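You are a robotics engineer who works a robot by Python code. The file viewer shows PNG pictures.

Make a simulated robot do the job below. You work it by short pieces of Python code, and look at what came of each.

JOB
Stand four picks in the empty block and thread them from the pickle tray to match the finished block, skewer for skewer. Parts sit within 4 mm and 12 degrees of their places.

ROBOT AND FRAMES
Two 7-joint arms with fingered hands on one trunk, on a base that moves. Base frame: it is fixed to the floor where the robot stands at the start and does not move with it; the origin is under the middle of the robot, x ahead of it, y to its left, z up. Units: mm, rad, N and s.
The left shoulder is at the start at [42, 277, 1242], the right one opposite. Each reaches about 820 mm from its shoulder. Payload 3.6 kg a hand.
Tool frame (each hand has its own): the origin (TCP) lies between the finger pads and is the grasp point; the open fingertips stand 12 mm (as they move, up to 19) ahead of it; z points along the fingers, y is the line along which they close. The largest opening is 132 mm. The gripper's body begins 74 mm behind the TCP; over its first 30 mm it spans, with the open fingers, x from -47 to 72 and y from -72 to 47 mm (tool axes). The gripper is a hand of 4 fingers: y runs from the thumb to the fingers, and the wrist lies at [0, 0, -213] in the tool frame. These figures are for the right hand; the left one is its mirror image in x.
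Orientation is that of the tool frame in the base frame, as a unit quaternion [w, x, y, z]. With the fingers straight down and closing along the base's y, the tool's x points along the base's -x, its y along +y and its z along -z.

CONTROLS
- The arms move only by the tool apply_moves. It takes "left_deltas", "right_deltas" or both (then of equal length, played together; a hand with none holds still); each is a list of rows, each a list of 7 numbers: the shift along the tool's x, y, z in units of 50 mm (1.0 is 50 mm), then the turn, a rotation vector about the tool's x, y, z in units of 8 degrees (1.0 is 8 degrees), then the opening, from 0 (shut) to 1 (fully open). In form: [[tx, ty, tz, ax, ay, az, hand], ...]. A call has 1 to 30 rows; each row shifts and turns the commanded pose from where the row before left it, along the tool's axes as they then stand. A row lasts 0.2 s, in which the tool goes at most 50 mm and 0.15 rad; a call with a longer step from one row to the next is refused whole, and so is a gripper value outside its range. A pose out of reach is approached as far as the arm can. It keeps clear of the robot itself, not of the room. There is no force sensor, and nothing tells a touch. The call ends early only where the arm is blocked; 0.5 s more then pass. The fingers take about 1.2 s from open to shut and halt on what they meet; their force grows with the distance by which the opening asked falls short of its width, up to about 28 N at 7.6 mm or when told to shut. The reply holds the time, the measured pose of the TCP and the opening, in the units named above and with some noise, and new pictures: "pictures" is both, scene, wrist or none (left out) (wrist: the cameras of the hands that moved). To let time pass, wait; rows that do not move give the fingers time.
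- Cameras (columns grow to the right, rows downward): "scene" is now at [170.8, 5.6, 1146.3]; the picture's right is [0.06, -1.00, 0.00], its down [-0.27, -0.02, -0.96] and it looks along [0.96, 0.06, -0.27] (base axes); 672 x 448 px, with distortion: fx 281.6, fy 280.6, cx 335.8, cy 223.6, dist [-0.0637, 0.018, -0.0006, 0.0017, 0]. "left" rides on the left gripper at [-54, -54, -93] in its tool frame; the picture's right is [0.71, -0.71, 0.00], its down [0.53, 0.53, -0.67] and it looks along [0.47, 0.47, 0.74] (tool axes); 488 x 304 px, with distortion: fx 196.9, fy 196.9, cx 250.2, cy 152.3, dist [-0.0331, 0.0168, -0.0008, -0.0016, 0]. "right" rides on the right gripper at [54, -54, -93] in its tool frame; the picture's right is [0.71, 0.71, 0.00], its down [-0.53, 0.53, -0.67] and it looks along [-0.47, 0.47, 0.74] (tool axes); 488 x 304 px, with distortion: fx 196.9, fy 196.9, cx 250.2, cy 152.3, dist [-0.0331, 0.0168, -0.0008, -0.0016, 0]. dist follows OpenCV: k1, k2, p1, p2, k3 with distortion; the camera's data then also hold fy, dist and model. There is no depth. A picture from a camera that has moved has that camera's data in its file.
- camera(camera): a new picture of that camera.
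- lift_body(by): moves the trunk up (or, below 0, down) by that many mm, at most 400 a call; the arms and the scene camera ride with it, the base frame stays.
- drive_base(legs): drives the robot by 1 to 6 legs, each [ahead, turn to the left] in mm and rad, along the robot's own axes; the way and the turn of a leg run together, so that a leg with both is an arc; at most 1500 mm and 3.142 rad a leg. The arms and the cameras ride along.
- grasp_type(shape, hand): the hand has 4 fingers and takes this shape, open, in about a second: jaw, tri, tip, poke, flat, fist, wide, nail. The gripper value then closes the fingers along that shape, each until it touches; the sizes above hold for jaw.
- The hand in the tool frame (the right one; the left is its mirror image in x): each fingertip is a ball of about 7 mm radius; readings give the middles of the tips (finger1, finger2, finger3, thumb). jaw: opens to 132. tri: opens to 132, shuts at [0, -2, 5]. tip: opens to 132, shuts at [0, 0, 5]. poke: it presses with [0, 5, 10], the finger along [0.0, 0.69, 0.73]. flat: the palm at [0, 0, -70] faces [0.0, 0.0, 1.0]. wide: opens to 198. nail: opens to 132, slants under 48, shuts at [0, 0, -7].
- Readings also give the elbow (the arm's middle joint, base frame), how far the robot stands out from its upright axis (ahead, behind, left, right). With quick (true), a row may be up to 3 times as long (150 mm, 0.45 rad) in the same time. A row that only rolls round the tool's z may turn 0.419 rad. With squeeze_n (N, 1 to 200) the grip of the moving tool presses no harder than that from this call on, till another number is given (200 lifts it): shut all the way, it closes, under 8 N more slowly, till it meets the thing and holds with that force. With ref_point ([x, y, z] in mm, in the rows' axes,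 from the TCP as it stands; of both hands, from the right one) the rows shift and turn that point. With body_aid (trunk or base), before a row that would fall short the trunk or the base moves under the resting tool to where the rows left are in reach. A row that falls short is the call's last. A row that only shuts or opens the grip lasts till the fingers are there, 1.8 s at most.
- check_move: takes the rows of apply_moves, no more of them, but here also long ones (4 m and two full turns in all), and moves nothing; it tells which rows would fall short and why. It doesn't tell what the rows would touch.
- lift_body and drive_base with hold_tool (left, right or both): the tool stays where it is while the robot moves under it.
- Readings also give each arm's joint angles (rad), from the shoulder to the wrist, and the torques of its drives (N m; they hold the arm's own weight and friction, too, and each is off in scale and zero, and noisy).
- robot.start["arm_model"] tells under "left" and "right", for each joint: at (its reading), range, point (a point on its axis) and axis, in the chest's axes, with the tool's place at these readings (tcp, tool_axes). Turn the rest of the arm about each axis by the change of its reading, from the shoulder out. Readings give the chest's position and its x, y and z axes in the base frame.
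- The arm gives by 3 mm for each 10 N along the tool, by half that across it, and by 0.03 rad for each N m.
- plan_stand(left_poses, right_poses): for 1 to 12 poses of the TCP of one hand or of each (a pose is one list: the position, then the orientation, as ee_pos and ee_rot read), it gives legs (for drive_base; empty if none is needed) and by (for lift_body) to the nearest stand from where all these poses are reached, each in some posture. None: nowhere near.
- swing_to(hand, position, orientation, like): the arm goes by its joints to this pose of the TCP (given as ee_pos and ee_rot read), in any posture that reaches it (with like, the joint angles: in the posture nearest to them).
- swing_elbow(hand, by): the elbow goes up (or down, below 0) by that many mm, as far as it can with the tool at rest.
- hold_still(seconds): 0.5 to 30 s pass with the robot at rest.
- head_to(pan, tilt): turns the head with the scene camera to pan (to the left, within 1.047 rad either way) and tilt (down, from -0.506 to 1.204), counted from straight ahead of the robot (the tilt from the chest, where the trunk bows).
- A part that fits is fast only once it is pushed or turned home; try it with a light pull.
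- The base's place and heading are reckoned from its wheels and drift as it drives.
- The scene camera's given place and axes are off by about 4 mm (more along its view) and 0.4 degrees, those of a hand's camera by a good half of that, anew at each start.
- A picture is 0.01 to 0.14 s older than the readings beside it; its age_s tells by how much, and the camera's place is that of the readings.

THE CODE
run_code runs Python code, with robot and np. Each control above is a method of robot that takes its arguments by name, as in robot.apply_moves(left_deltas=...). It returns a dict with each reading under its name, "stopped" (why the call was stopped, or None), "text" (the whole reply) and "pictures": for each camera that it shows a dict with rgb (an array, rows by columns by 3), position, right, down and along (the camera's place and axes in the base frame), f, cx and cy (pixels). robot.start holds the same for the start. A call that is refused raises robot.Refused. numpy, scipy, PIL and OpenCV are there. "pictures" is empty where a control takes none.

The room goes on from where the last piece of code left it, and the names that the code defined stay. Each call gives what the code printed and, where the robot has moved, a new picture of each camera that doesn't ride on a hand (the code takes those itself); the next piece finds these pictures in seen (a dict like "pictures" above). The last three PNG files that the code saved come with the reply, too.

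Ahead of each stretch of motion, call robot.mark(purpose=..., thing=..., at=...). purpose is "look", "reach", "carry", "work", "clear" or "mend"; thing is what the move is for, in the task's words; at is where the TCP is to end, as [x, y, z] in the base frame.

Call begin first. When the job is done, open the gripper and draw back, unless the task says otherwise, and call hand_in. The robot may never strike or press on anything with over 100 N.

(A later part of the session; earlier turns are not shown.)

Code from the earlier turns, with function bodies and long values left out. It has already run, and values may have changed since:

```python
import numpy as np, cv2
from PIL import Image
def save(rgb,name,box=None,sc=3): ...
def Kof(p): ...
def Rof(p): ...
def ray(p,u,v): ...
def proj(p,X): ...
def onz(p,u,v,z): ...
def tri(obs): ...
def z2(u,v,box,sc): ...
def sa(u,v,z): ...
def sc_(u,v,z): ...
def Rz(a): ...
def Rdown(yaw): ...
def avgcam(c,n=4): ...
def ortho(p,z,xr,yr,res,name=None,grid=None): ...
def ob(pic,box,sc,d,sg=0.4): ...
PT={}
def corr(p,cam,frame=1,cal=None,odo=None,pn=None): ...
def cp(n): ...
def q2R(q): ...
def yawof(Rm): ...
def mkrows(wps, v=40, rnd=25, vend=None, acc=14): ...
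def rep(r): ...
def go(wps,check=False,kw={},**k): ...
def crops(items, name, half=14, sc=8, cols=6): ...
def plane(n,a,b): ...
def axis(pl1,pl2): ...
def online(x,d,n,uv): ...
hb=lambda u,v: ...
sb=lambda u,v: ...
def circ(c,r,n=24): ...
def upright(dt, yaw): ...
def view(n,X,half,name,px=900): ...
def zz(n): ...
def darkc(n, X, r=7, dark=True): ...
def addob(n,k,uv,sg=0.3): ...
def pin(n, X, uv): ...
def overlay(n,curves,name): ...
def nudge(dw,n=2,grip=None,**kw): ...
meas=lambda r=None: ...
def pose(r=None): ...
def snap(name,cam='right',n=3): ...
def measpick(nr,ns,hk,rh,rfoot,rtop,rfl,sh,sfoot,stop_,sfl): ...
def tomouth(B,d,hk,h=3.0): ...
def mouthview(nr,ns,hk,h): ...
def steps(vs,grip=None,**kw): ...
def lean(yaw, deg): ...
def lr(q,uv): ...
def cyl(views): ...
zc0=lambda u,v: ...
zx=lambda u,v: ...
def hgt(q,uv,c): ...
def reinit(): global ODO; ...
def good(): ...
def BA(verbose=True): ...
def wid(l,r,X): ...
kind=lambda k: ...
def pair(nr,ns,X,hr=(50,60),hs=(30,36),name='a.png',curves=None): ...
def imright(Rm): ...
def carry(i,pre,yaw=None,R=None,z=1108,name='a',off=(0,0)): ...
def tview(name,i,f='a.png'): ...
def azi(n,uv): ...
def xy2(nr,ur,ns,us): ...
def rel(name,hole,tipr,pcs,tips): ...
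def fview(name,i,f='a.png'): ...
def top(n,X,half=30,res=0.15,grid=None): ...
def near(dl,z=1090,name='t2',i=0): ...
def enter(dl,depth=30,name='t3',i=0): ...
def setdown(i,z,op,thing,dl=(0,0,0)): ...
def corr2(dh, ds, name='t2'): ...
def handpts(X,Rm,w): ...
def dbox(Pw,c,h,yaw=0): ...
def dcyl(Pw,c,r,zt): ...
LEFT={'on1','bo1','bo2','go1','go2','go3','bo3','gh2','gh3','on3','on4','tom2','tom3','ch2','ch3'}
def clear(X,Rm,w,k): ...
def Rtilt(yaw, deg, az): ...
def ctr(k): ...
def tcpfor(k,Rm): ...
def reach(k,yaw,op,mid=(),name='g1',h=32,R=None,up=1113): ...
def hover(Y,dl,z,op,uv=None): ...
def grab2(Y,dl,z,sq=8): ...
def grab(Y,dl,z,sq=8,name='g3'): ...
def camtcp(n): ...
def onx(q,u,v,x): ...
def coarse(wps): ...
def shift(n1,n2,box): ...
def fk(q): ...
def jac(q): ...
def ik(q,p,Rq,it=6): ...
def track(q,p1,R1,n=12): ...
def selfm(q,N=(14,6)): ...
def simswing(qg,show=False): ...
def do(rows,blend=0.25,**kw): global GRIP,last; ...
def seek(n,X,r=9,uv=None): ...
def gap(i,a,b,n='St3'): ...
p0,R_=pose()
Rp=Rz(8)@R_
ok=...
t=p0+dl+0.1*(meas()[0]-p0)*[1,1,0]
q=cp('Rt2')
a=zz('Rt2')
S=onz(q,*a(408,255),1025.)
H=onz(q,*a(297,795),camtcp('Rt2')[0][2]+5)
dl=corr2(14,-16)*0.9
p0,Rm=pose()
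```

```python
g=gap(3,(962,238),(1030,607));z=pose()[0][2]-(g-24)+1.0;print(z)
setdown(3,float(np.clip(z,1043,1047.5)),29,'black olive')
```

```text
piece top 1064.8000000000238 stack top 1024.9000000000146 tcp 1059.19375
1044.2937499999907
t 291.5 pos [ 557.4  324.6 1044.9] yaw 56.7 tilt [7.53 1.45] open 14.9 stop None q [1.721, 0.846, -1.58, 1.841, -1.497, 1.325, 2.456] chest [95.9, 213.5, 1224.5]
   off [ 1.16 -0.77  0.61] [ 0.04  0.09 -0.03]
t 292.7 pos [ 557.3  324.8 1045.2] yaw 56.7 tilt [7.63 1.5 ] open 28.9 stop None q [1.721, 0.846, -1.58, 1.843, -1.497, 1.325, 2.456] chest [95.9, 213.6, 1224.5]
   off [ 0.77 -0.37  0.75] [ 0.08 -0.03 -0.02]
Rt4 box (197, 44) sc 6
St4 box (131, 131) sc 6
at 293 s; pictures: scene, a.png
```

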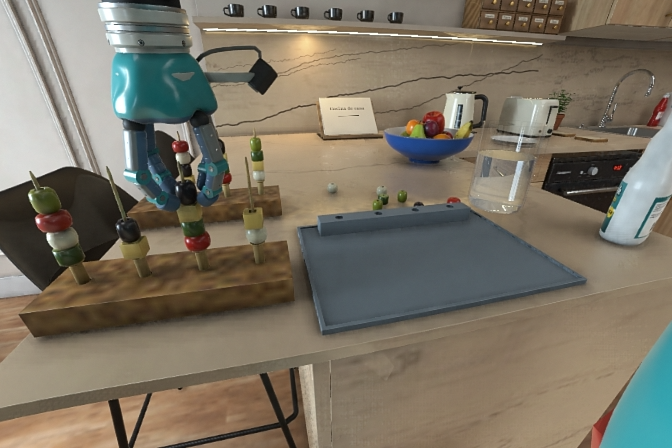

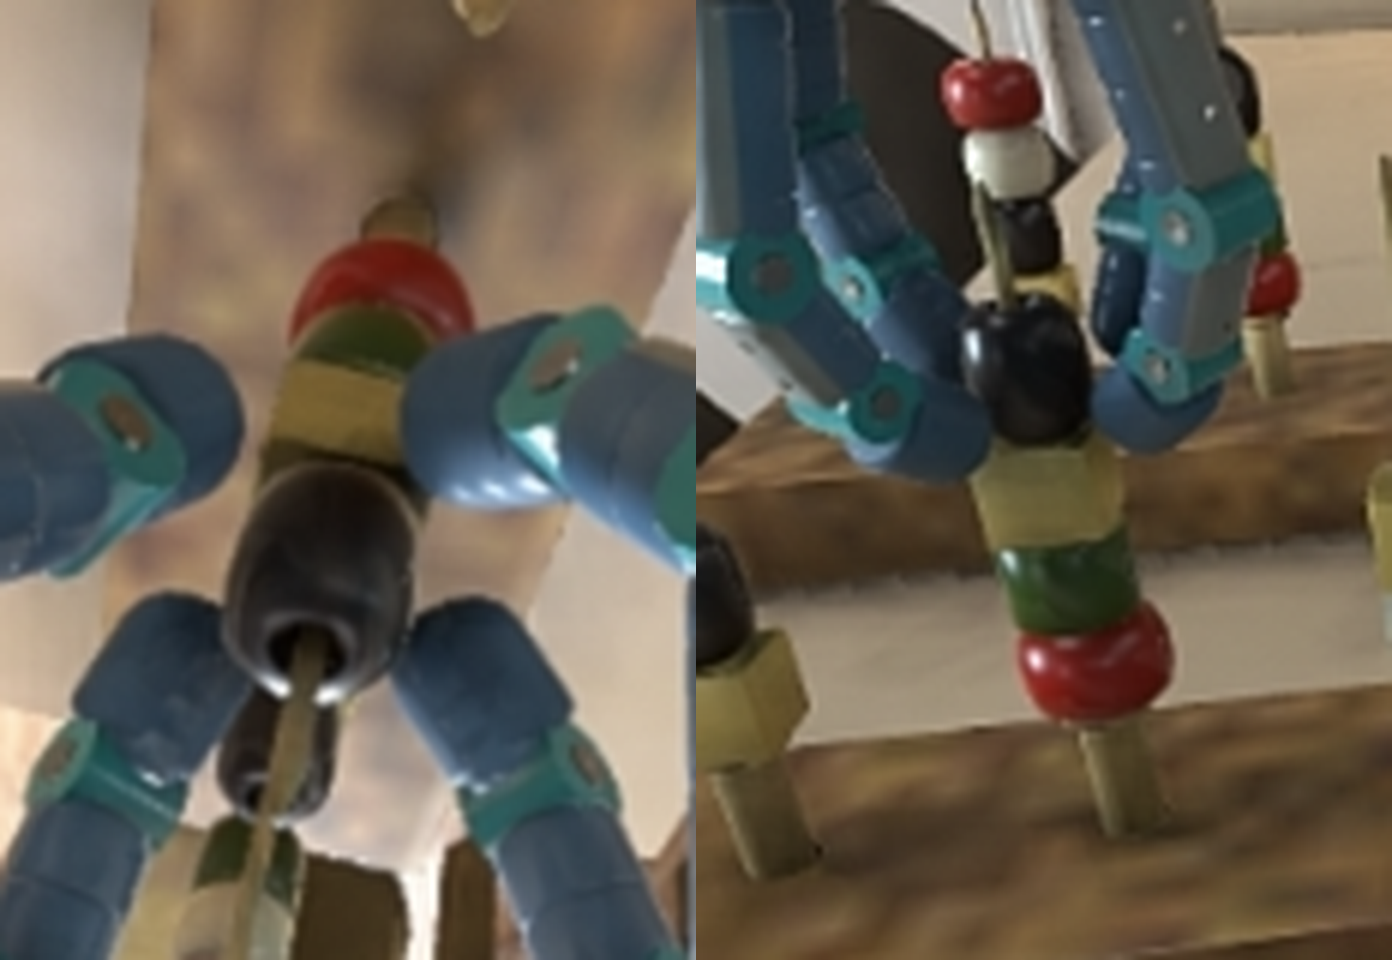

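```python
X=PT['gh3'];robot.mark(purpose='reach',thing='gherkin slice',at=[float(X[0]),float(X[1]),922.8])
ok=reach('gh3',29,31.5,mid=[((630,255,1110),48,None,40)])
if ok:
    Y,dl=seek('Rg1',X);print(Y,dl)
    Image.fromarray(top('Rg1',np.r_[X[:2],928],80,0.2,20)).save('b.png')
    for k in('go2','go3','on4'):print(k,PT[k],proj(cp('Rg1'),PT[k]))
```

```text
t 296.8 pos [788.5  15.  954.5] yaw 29.4 tilt [ 0.03 -0.11] open 31.1 stop None q [1.306, 1.335, -1.621, 1.253, -1.302, 1.203, 1.73] chest [97.1, 213.4, 1225.6]
   off [-1.24  0.02 -0.78] [-0.11 -0.03  0.43]
18 [[21.1, 0.1, 4.8], [-0.4, 21.8, 6.0], [-22.1, -0.5, 5.3], [0.1, -23.3, 4.6]]
Rg1 box (198, 56) sc 7
Sg1 box (353, 160) sc 11
[788.39  14.63 923.28] [ 0.58 -0.46 -0.  ]
go2 [748.64  42.16 929.68] [309.13 138.1 ]
go3 [787.81 -29.21 930.47] [228.5   56.95]
on4 [835.26   0.74 926.74] [180.56 117.48]
at 297 s; pictures: scene, a.png, b.png
```

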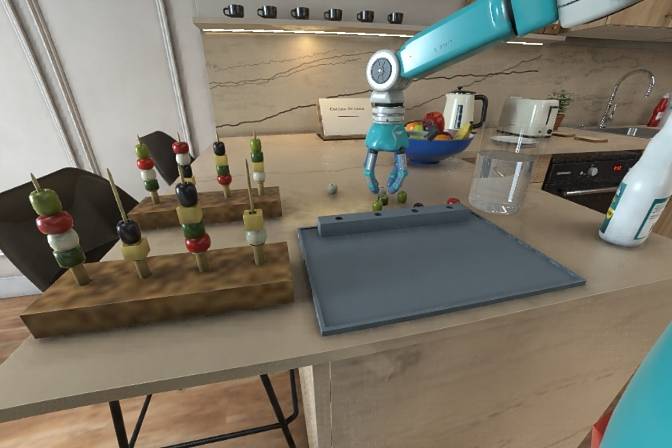

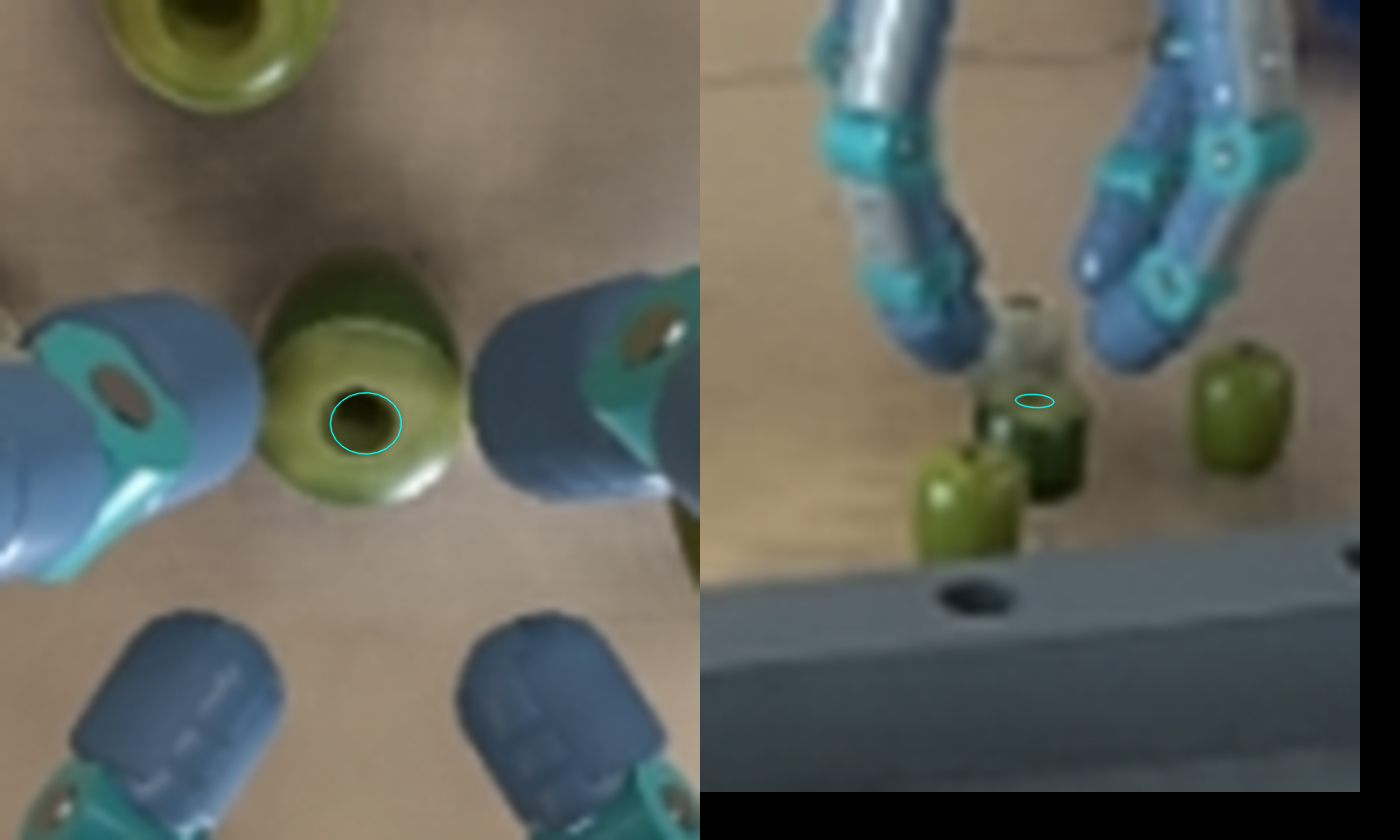

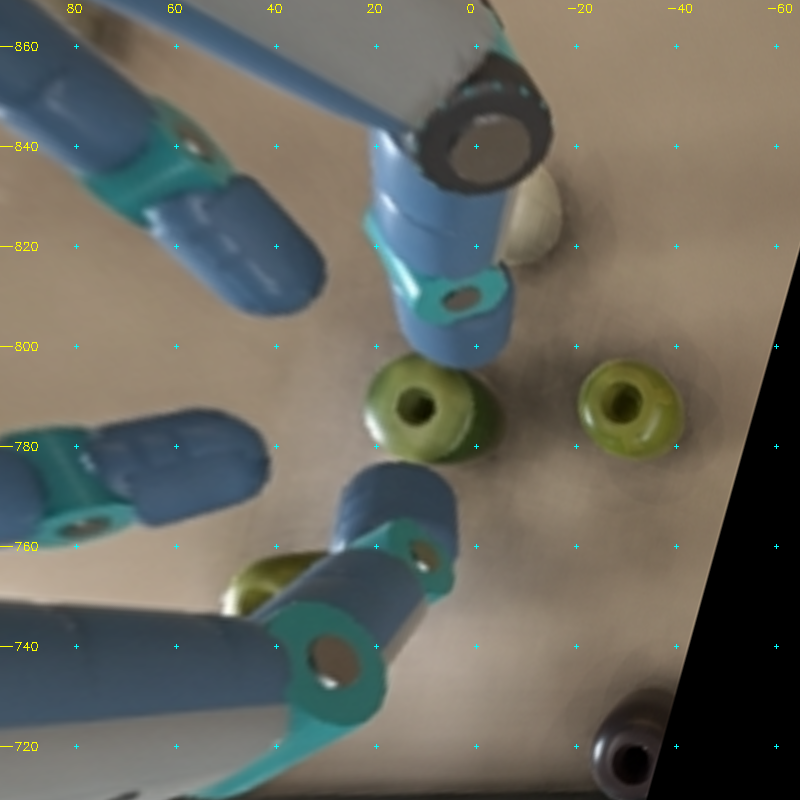

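```python
print(clear([788.4,14.6,922.6],Rdown(29.4),31.5,'gh3'))
grab(Y,dl,922.6)
```

```text
{'counter': 3.9, 'go3': 4.2, 'go2': 4.5, 'on4': 13.9}
t 298.1 pos [788.8  14.4 923.9] yaw 29.4 tilt [ 0.03 -0.11] open 31.1 stop None q [1.248, 1.297, -1.627, 1.22, -1.307, 1.143, 1.719] chest [97.1, 213.5, 1225.6]
   off [-0.75 -0.13  1.3 ] [-0.08 -0.02  0.33]
t 299.5 pos [789.   14.2 923.6] yaw 29.4 tilt [ 0.03 -0.11] open 19.2 stop None q [1.248, 1.297, -1.627, 1.222, -1.309, 1.141, 1.721] chest [97.3, 213.5, 1225.6]
   off [-0.36 -0.3   0.68] [-0.06 -0.02  0.24]
[[15.0, 0.3, 4.8], [-0.5, 14.0, 4.5], [-15.7, -0.5, 5.0], [-0.1, -15.0, 3.8]]
Rg2 box (199, 84) sc 7
Rg3 box (200, 84) sc 7
at 300 s; pictures: scene, a.png
```

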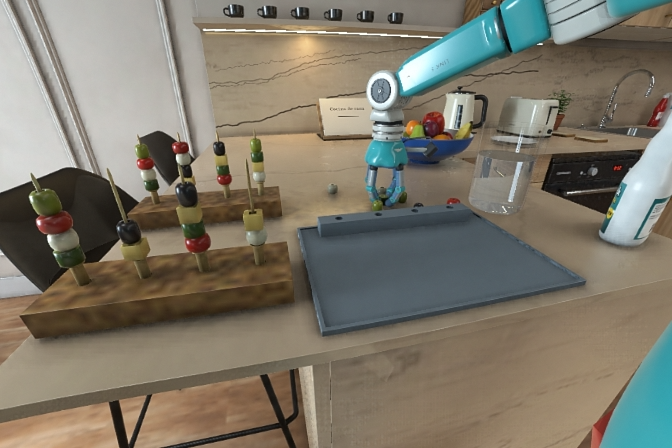

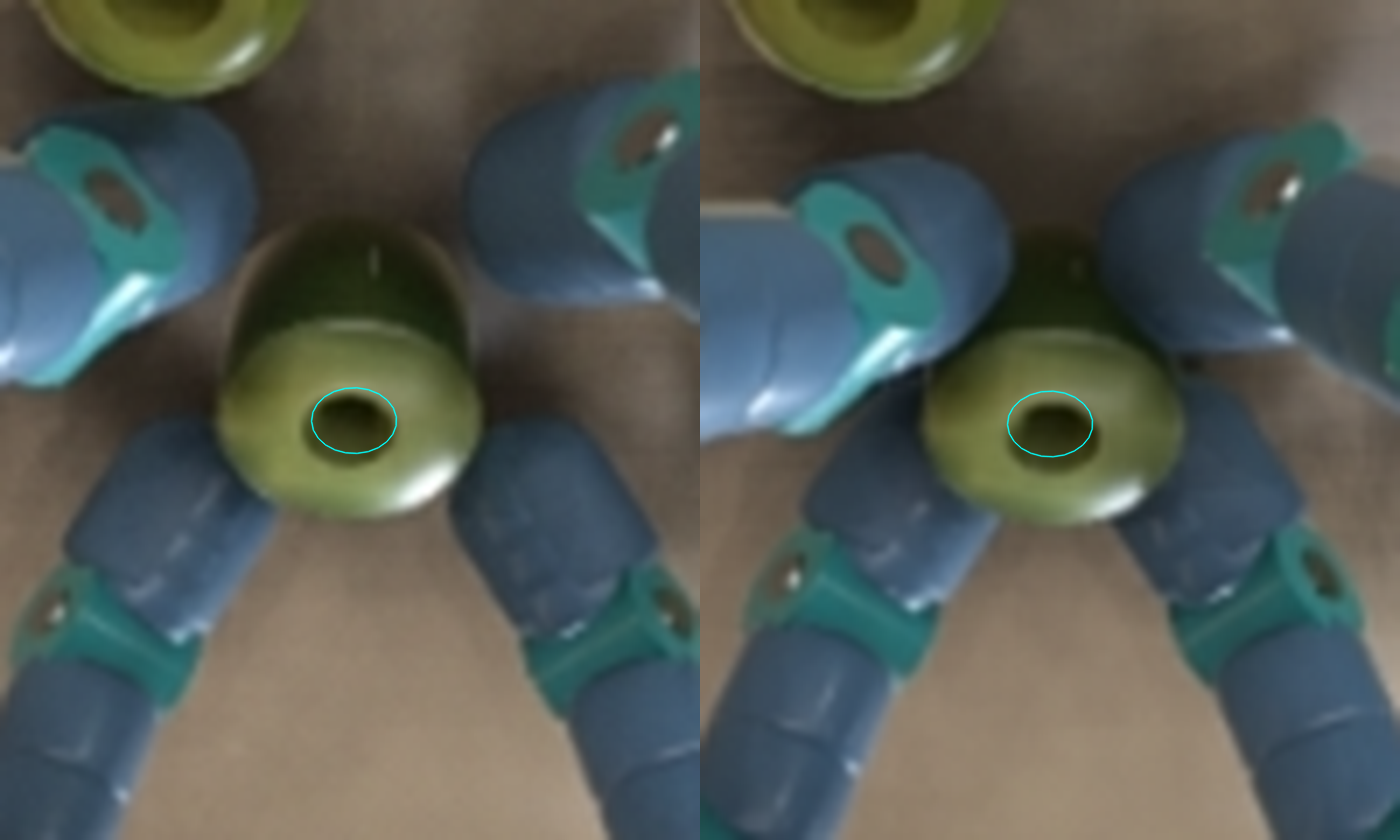

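```python
LEFT.discard('gh3');p0,_=pose()
robot.mark(purpose='carry',thing='gherkin slice',at=[556.,264.,1028.])
ok=carry(4,[(p0+[0,0,48],None,None,13),((710,105,1050),40,None,36),((615,205,1122),50,None,36)],yaw=50,name='t1',z=1111,off=(1.0,-1.0))
if ok:tview('t1',4)
```

```text
t 303.4 pos [ 557.8  264.9 1112.3] yaw 49.9 tilt [ 0.25 -0.26] open 19.7 stop None q [1.78, 1.07, -1.497, 1.897, -1.246, 1.452, 2.398] chest [95.4, 213.5, 1221.8]
   off [-0.12  2.37  1.3 ] [-0.26 -0.25 -0.1 ]
[[14.9, 0.1, 4.0], [-0.5, 14.0, 4.5], [-15.7, -0.5, 5.0], [-0.1, -15.0, 3.8]]
Rt1 box (216, 77) sc 10
St1 box (206, 85) sc 10
at 303 s; pictures: scene, a.png
```

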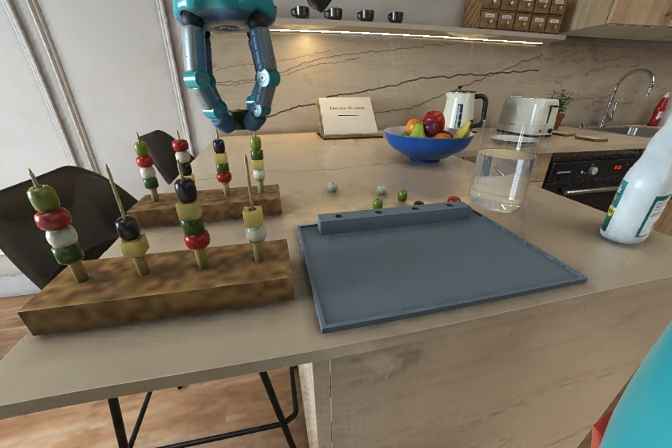

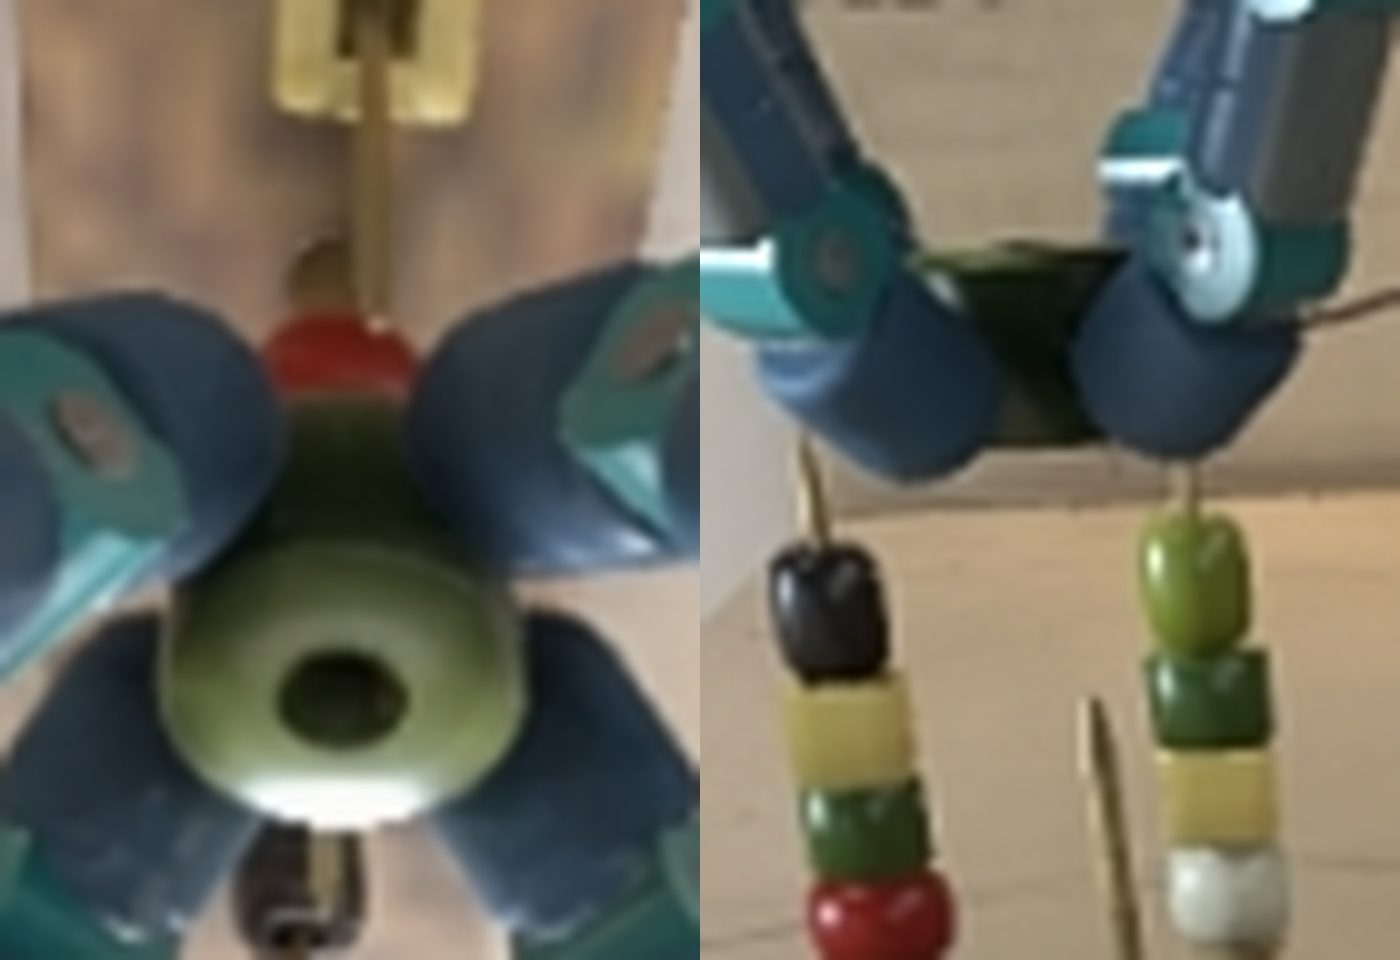

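```python
def near(dl,z=1090,name='t2',i=0,k=0.1):
    p0,_=pose();pm=meas()[0];t=p0+dl+k*(pm-p0)*[1,1,0]
    go([([t[0],t[1],(p0[2]+z)/2],None,None),([t[0],t[1],z],None,None)],v=8,acc=4)
    snap('R'+name);snap('S'+name,'scene',4);tview(name,i)
dl=rel('t1',(342,698),(374,325),(1036,372),(1093,697));print(camtcp('Rt1')[0])
near(dl,1090)
```

```text
piece [558.57 265.07] z(hand top, scene mid) [1112.9  1101.51] tip [556.4  263.53] [1070.3  1069.51] piece-tcp(tool) [-0.62 -0.48 -0.59] shift [-2.17 -1.54]
[ 559.07  264.21 1111.41]
t 304.7 pos [ 557.5  262.1 1088.8] yaw 49.9 tilt [ 0.2  -0.16] open 19.7 stop None q [1.744, 1.065, -1.515, 1.927, -1.29, 1.41, 2.421] chest [95.4, 213.5, 1221.8]
   off [ 1.79  0.34 -1.2 ] [-0.09 -0.14 -0.07]
Rt2 box (212, 74) sc 10
St2 box (212, 109) sc 10
at 305 s; pictures: scene, a.png
```

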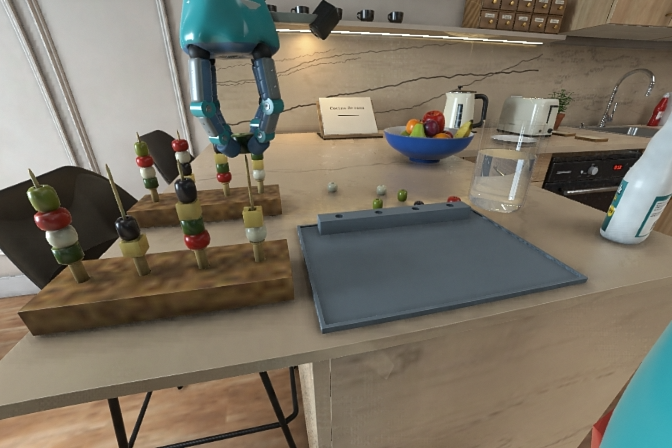

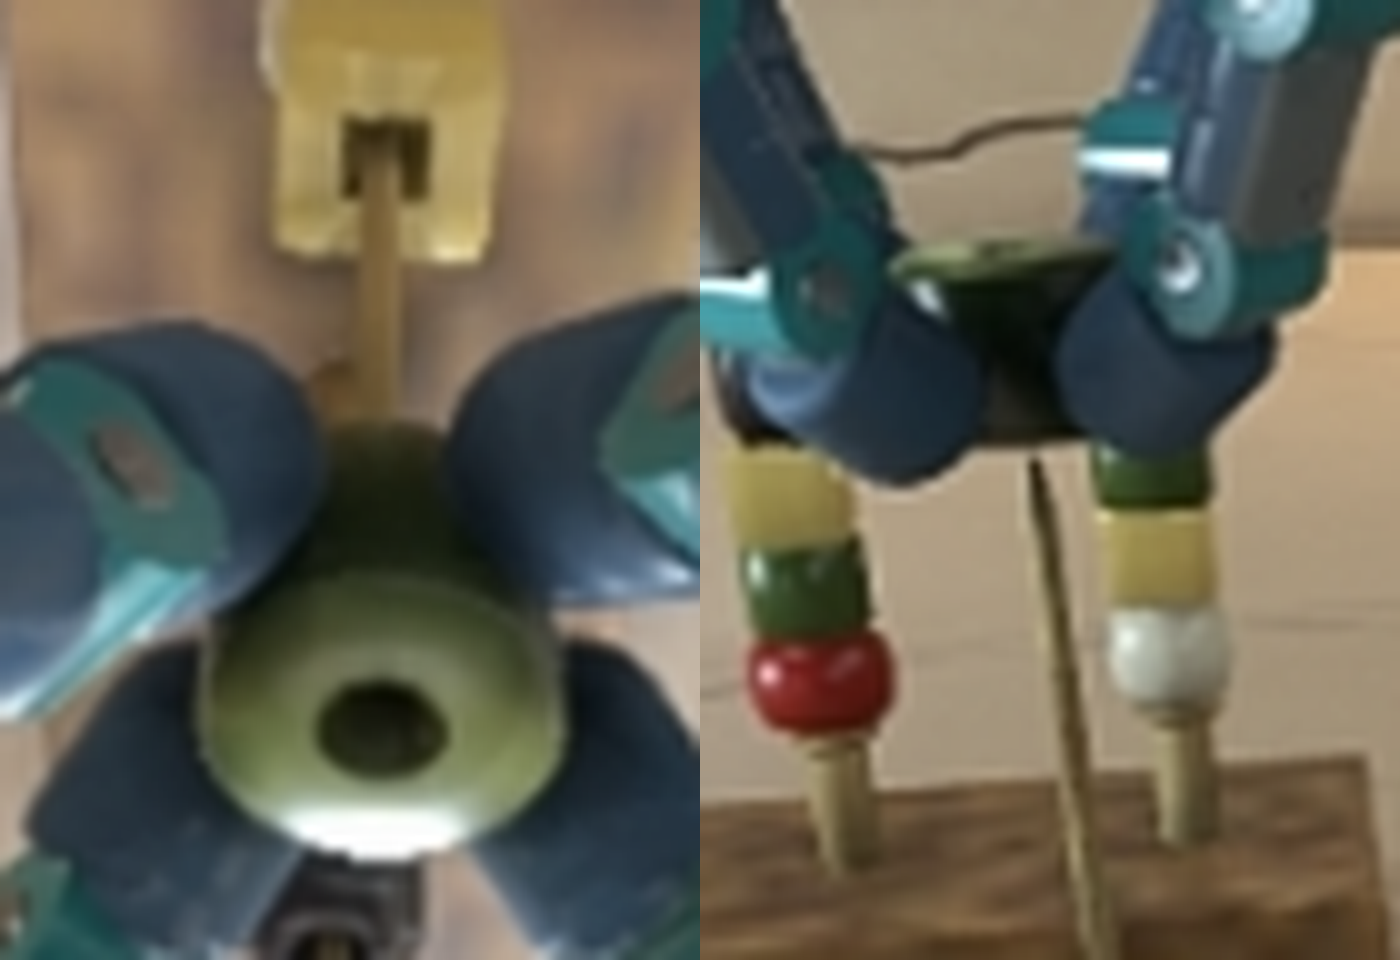

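```python
enter(corr2(-7,3)*0.8,31)
```

```text
shift [ 0.48 -0.25  0.  ]
t 306.4 pos [ 555.7  261.5 1059.9] yaw 49.9 tilt [ 0.2  -0.16] open 19.7 stop None q [1.691, 1.051, -1.541, 1.948, -1.351, 1.361, 2.442] chest [95.4, 213.6, 1221.8]
   off [-0.84 -0.14  1.2 ] [-0.07 -0.1  -0.05]
Rt3 box (214, 78) sc 10
St3 box (216, 136) sc 10
at 306 s; pictures: scene, a.png
```

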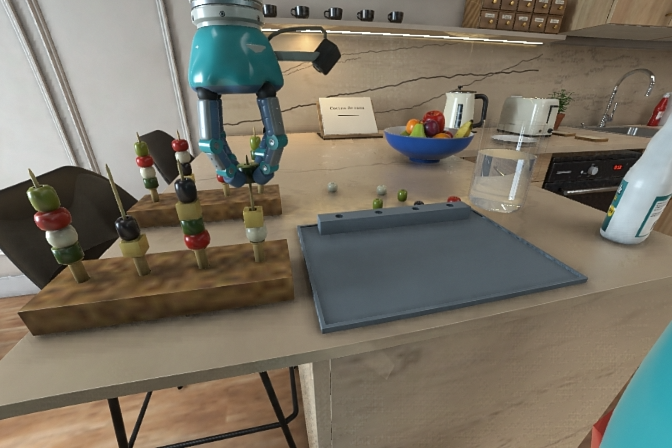

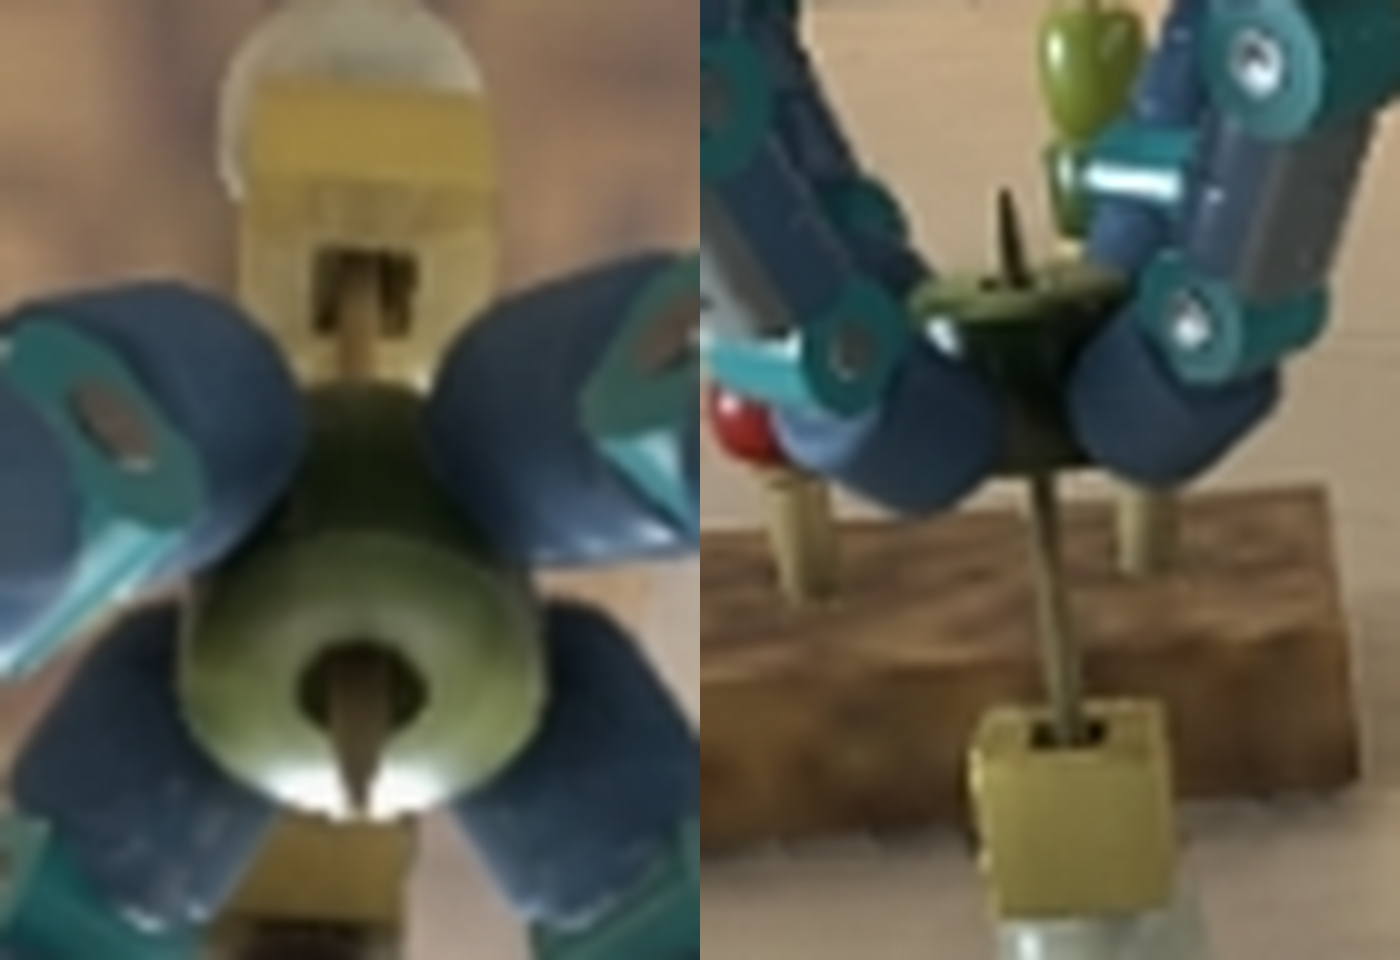

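```python
g=gap(4,(1015,287),(1068,735));z=pose()[0][2]-(g-18.3)+1.0;print(z)
setdown(4,float(np.clip(z,1026.5,1030)),31,'gherkin slice')
```

```text
piece top 1059.1000000000226 stack top 1008.1000000000109 tcp 1059.0
1027.2999999999884
t 307.7 pos [ 556.2  262.8 1026.3] yaw 49.9 tilt [ 0.2  -0.16] open 19.0 stop None q [1.637, 1.025, -1.571, 1.946, -1.417, 1.311, 2.459] chest [95.4, 213.5, 1221.8]
   off [-0.13  1.19 -1.  ] [-0.05 -0.08 -0.04]
t 308.8 pos [ 556.2  262.7 1026.5] yaw 49.9 tilt [ 0.2  -0.16] open 30.4 stop None q [1.637, 1.025, -1.569, 1.946, -1.417, 1.311, 2.459] chest [95.4, 213.5, 1221.8]
   off [-0.1   0.79 -0.55] [-0.04 -0.06 -0.03]
Rt4 box (192, 54) sc 6
St4 box (193, 123) sc 6
at 309 s; pictures: scene, a.png
```

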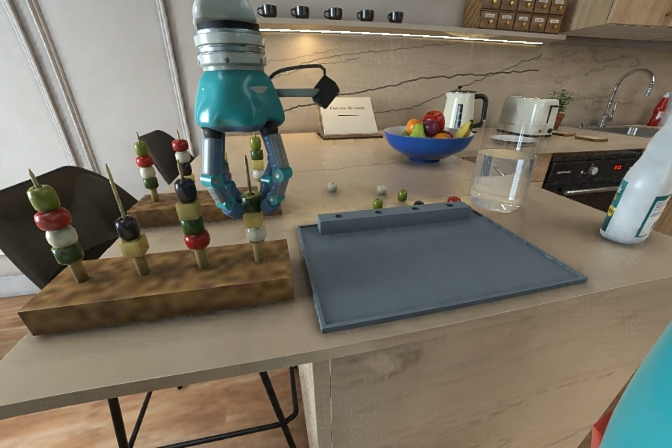

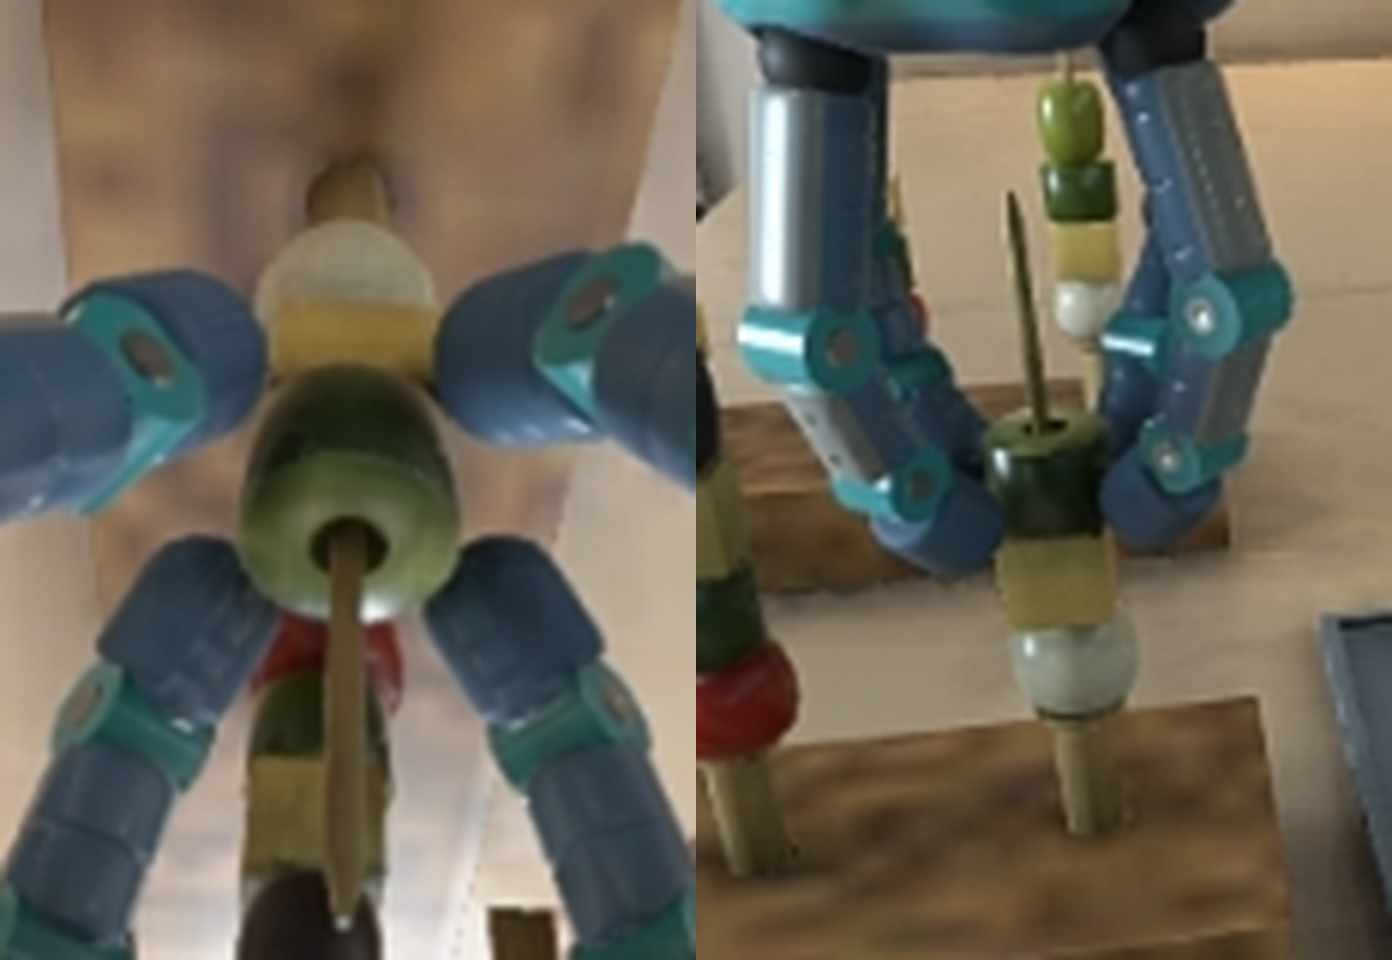

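```python
X=PT['go2'];print(clear(X-[0,0,5],Rdown(48),33,'go2'));robot.mark(purpose='reach',thing='green olive',at=[float(X[0]),float(X[1]),924.])
ok=reach('go2',48,34,mid=[((620,195,1108),49,34,40)])
if ok:Y,dl=seek('Rg1',X);print(Y,dl)
```

```text
{'counter': 6.0, 'rim': 19.7, 'rack': 21.4, 'tray': 21.4}
t 312.7 pos [749.7  42.3 959.5] yaw 47.9 tilt [-0.36 -0.03] open 34.0 stop None q [1.342, 1.396, -1.623, 1.489, -1.361, 1.194, 1.592] chest [95.4, 213.5, 1221.7]
   off [ 0.46  0.11 -2.18] [-0.04  0.36 -0.1 ]
17 [[22.4, 0.3, 4.9], [-1.0, 23.6, 5.6], [-23.0, 0.5, 5.1], [-0.7, -23.2, 4.6]]
Rg1 box (200, 58) sc 7
Sg1 box (348, 163) sc 11
[749.03  42.16 929.68] [ 0.48  0.17 -0.  ]
at 313 s; pictures: scene, a.png
```

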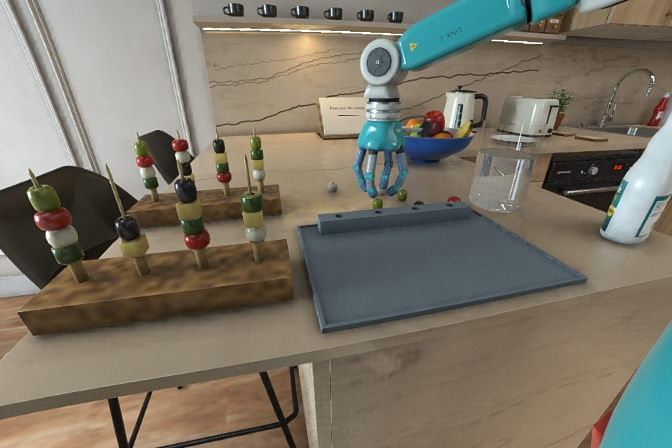

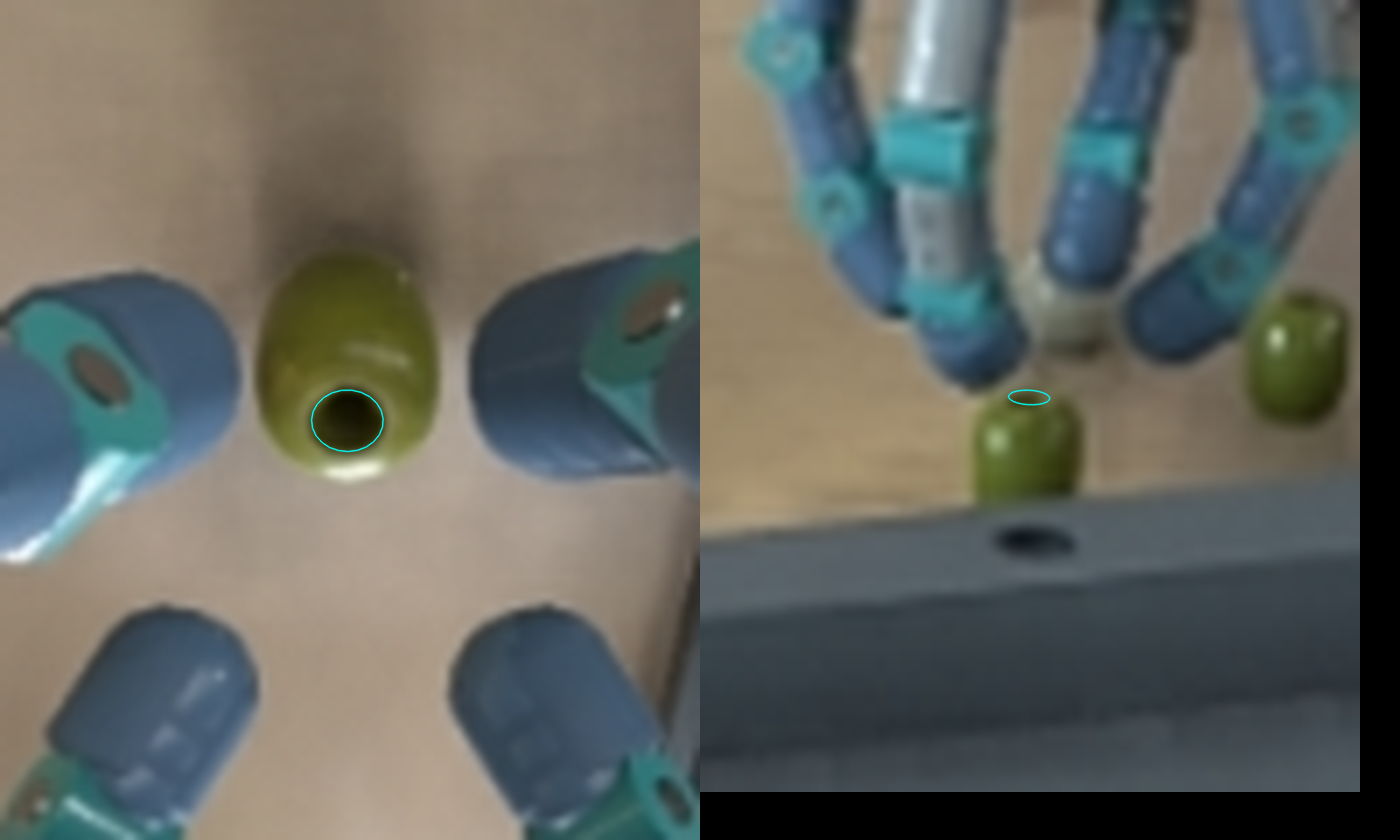

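```python
grab(Y,dl*0.5,923.8)
```

```text
t 314.0 pos [750.2  42.1 923.2] yaw 47.9 tilt [-0.31 -0.14] open 33.9 stop None q [1.276, 1.346, -1.632, 1.447, -1.382, 1.124, 1.59] chest [95.3, 213.5, 1221.7]
   off [ 0.43 -0.25 -0.6 ] [-0.13  0.22 -0.07]
t 315.3 pos [750.1  41.8 923.2] yaw 47.9 tilt [-0.31 -0.14] open 17.3 stop None q [1.278, 1.346, -1.632, 1.449, -1.382, 1.124, 1.59] chest [95.5, 213.4, 1221.7]
   off [ 0.22 -0.48 -0.45] [-0.1   0.17 -0.06]
[[15.1, 0.1, 5.5], [0.5, 13.0, 4.8], [-13.1, 0.6, 4.6], [-0.2, -15.2, 5.0]]
Rg2 box (201, 89) sc 7
Rg3 box (201, 89) sc 7
at 315 s; pictures: scene, a.png
```

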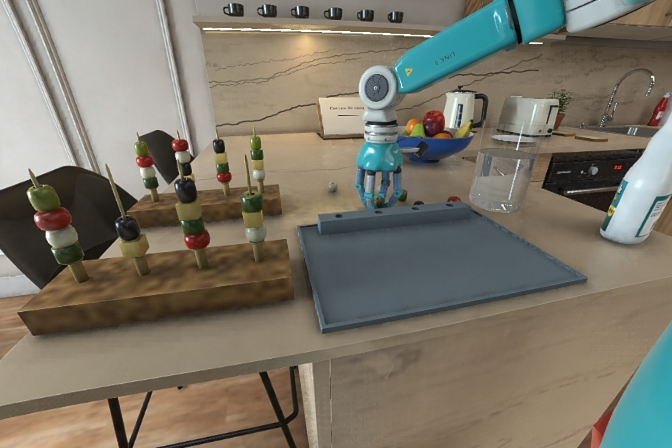

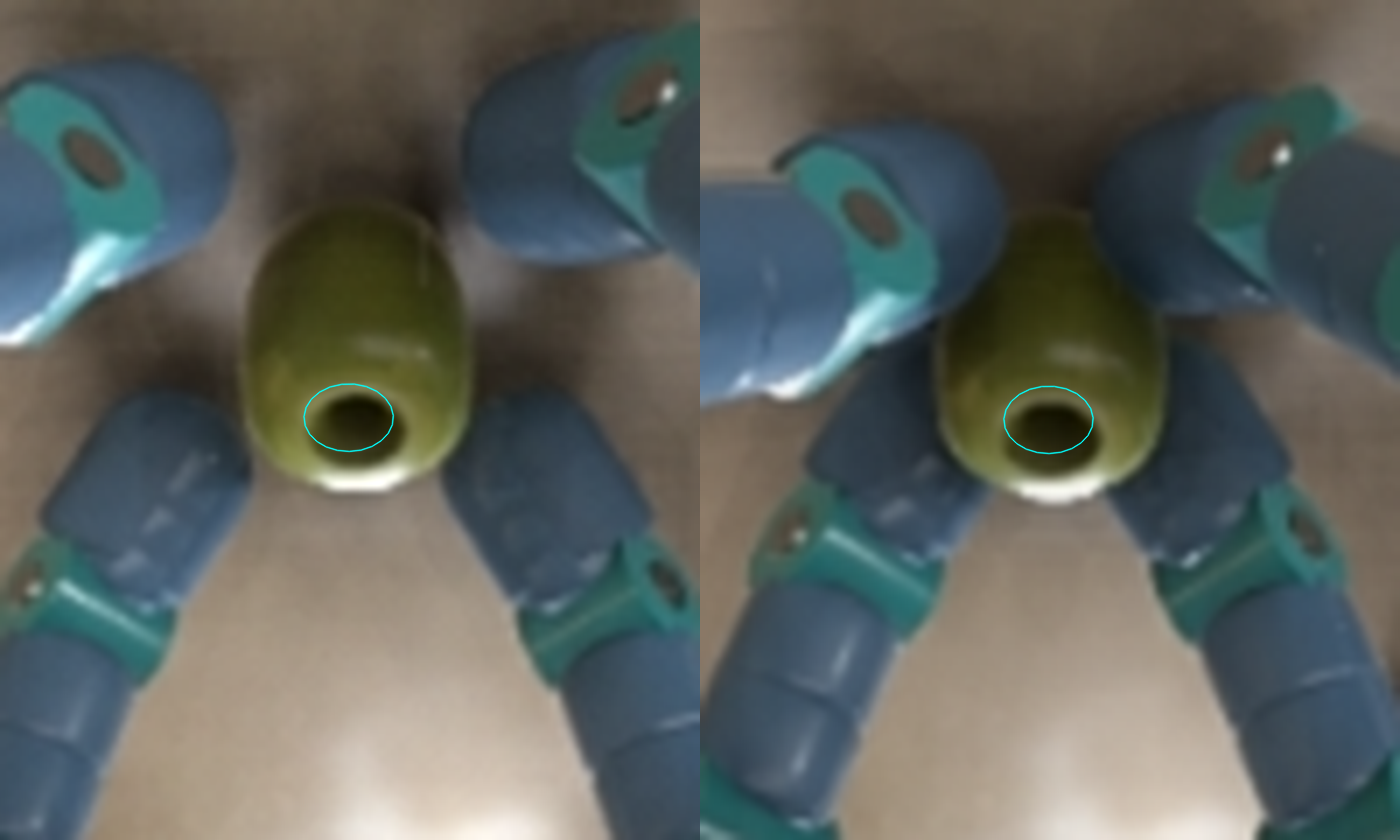

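```python
LEFT.discard('go2');p0,_=pose()
robot.mark(purpose='carry',thing='green olive',at=[556.,264.,1045.])
ok=carry(4,[(p0+[0,0,46],None,None,13),((690,115,1050),48,None,36),((612,205,1122),48,None,36)],yaw=48,name='t1',z=1111,off=(-0.5,-1.0))
if ok:tview('t1',4)
```

```text
t 318.7 pos [ 556.1  262.1 1111.6] yaw 47.9 tilt [0.21 0.09] open 16.2 stop None q [1.782, 1.075, -1.504, 1.918, -1.248, 1.438, 2.445] chest [96.7, 213.9, 1223.4]
   off [-0.31 -0.4   0.6 ] [ 0.09 -0.21 -0.1 ]
[[15.1, 0.1, 5.5], [0.5, 13.0, 4.8], [-13.1, 0.6, 4.6], [0.3, -13.8, 5.6]]
Rt1 box (213, 75) sc 10
St1 box (209, 88) sc 10
at 319 s; pictures: scene, a.png
```

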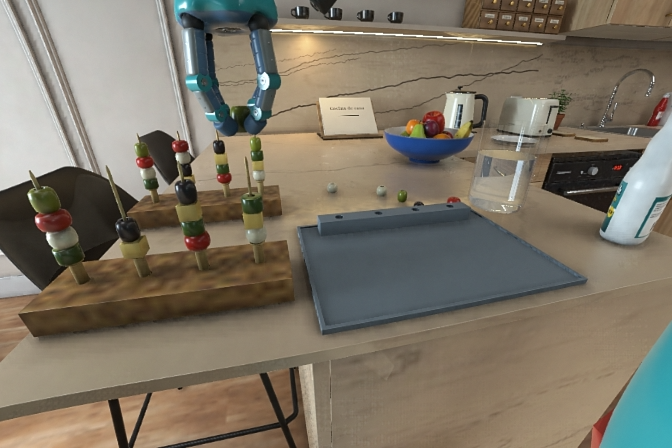

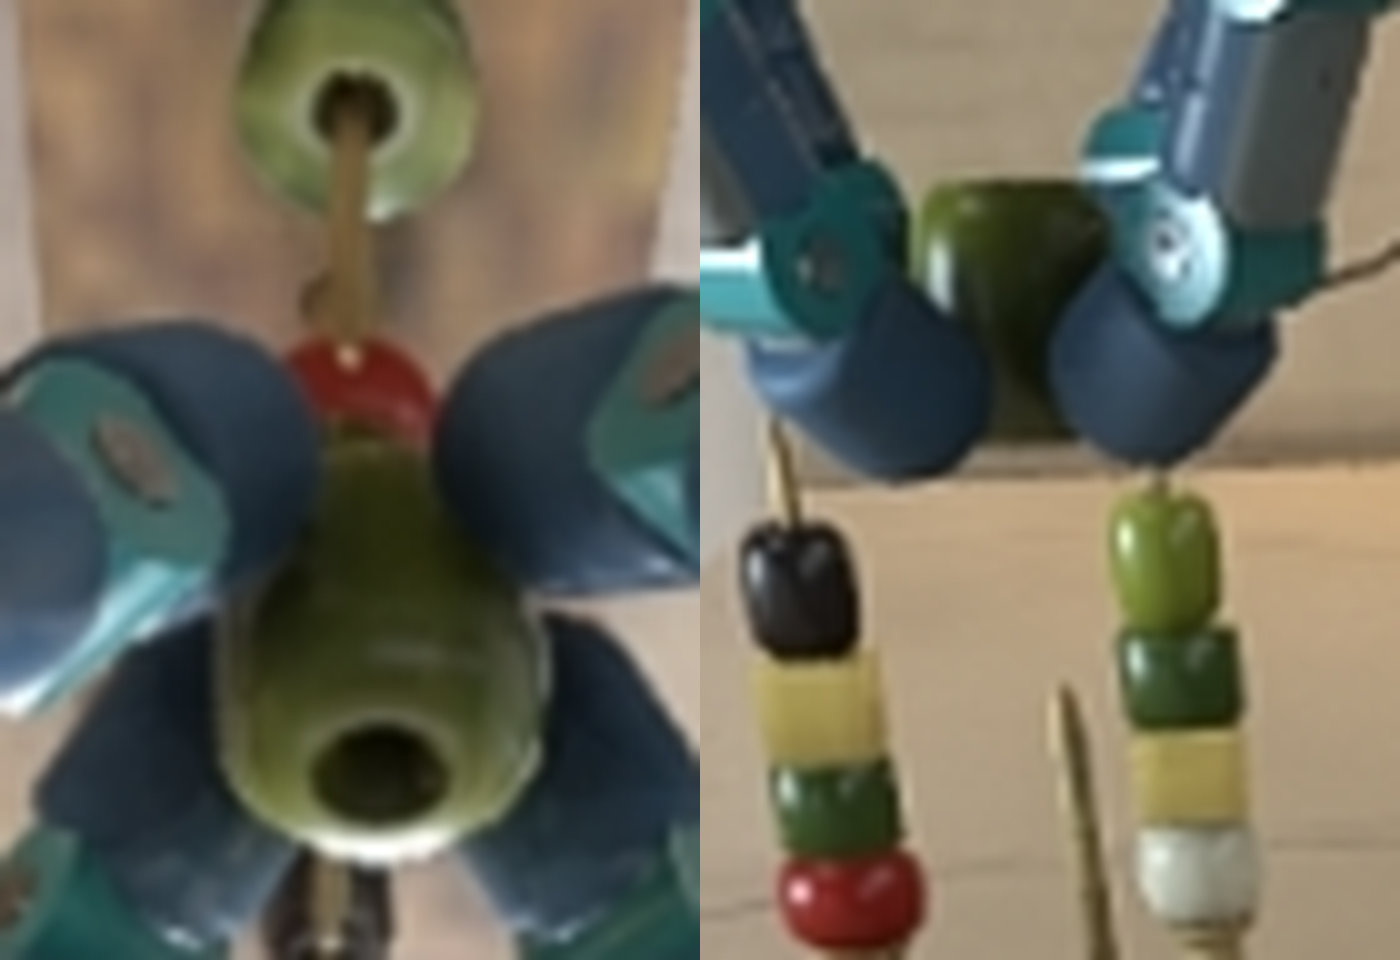

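```python
dl=rel('t1',(380,772),(349,365),(1023,370),(1063,683));print(camtcp('Rt1')[0])
near(dl,1090.5)
```

```text
piece [554.12 263.22] z(hand top, scene mid) [1117.27 1100.8 ] tip [556.42 263.65] [1070.38 1069.43] piece-tcp(tool) [ 0.47  2.21 -5.67] shift [2.3  0.42]
[ 555.06  262.59 1110.64]
t 319.8 pos [ 558.7  261.5 1089.3] yaw 47.9 tilt [0.21 0.09] open 16.2 stop None q [1.744, 1.072, -1.522, 1.927, -1.29, 1.403, 2.443] chest [96.5, 214.0, 1223.5]
   off [ 0.09 -1.29 -1.2 ] [ 0.07 -0.16 -0.07]
Rt2 box (216, 77) sc 10
St2 box (213, 109) sc 10
at 320 s; pictures: scene, a.png
```

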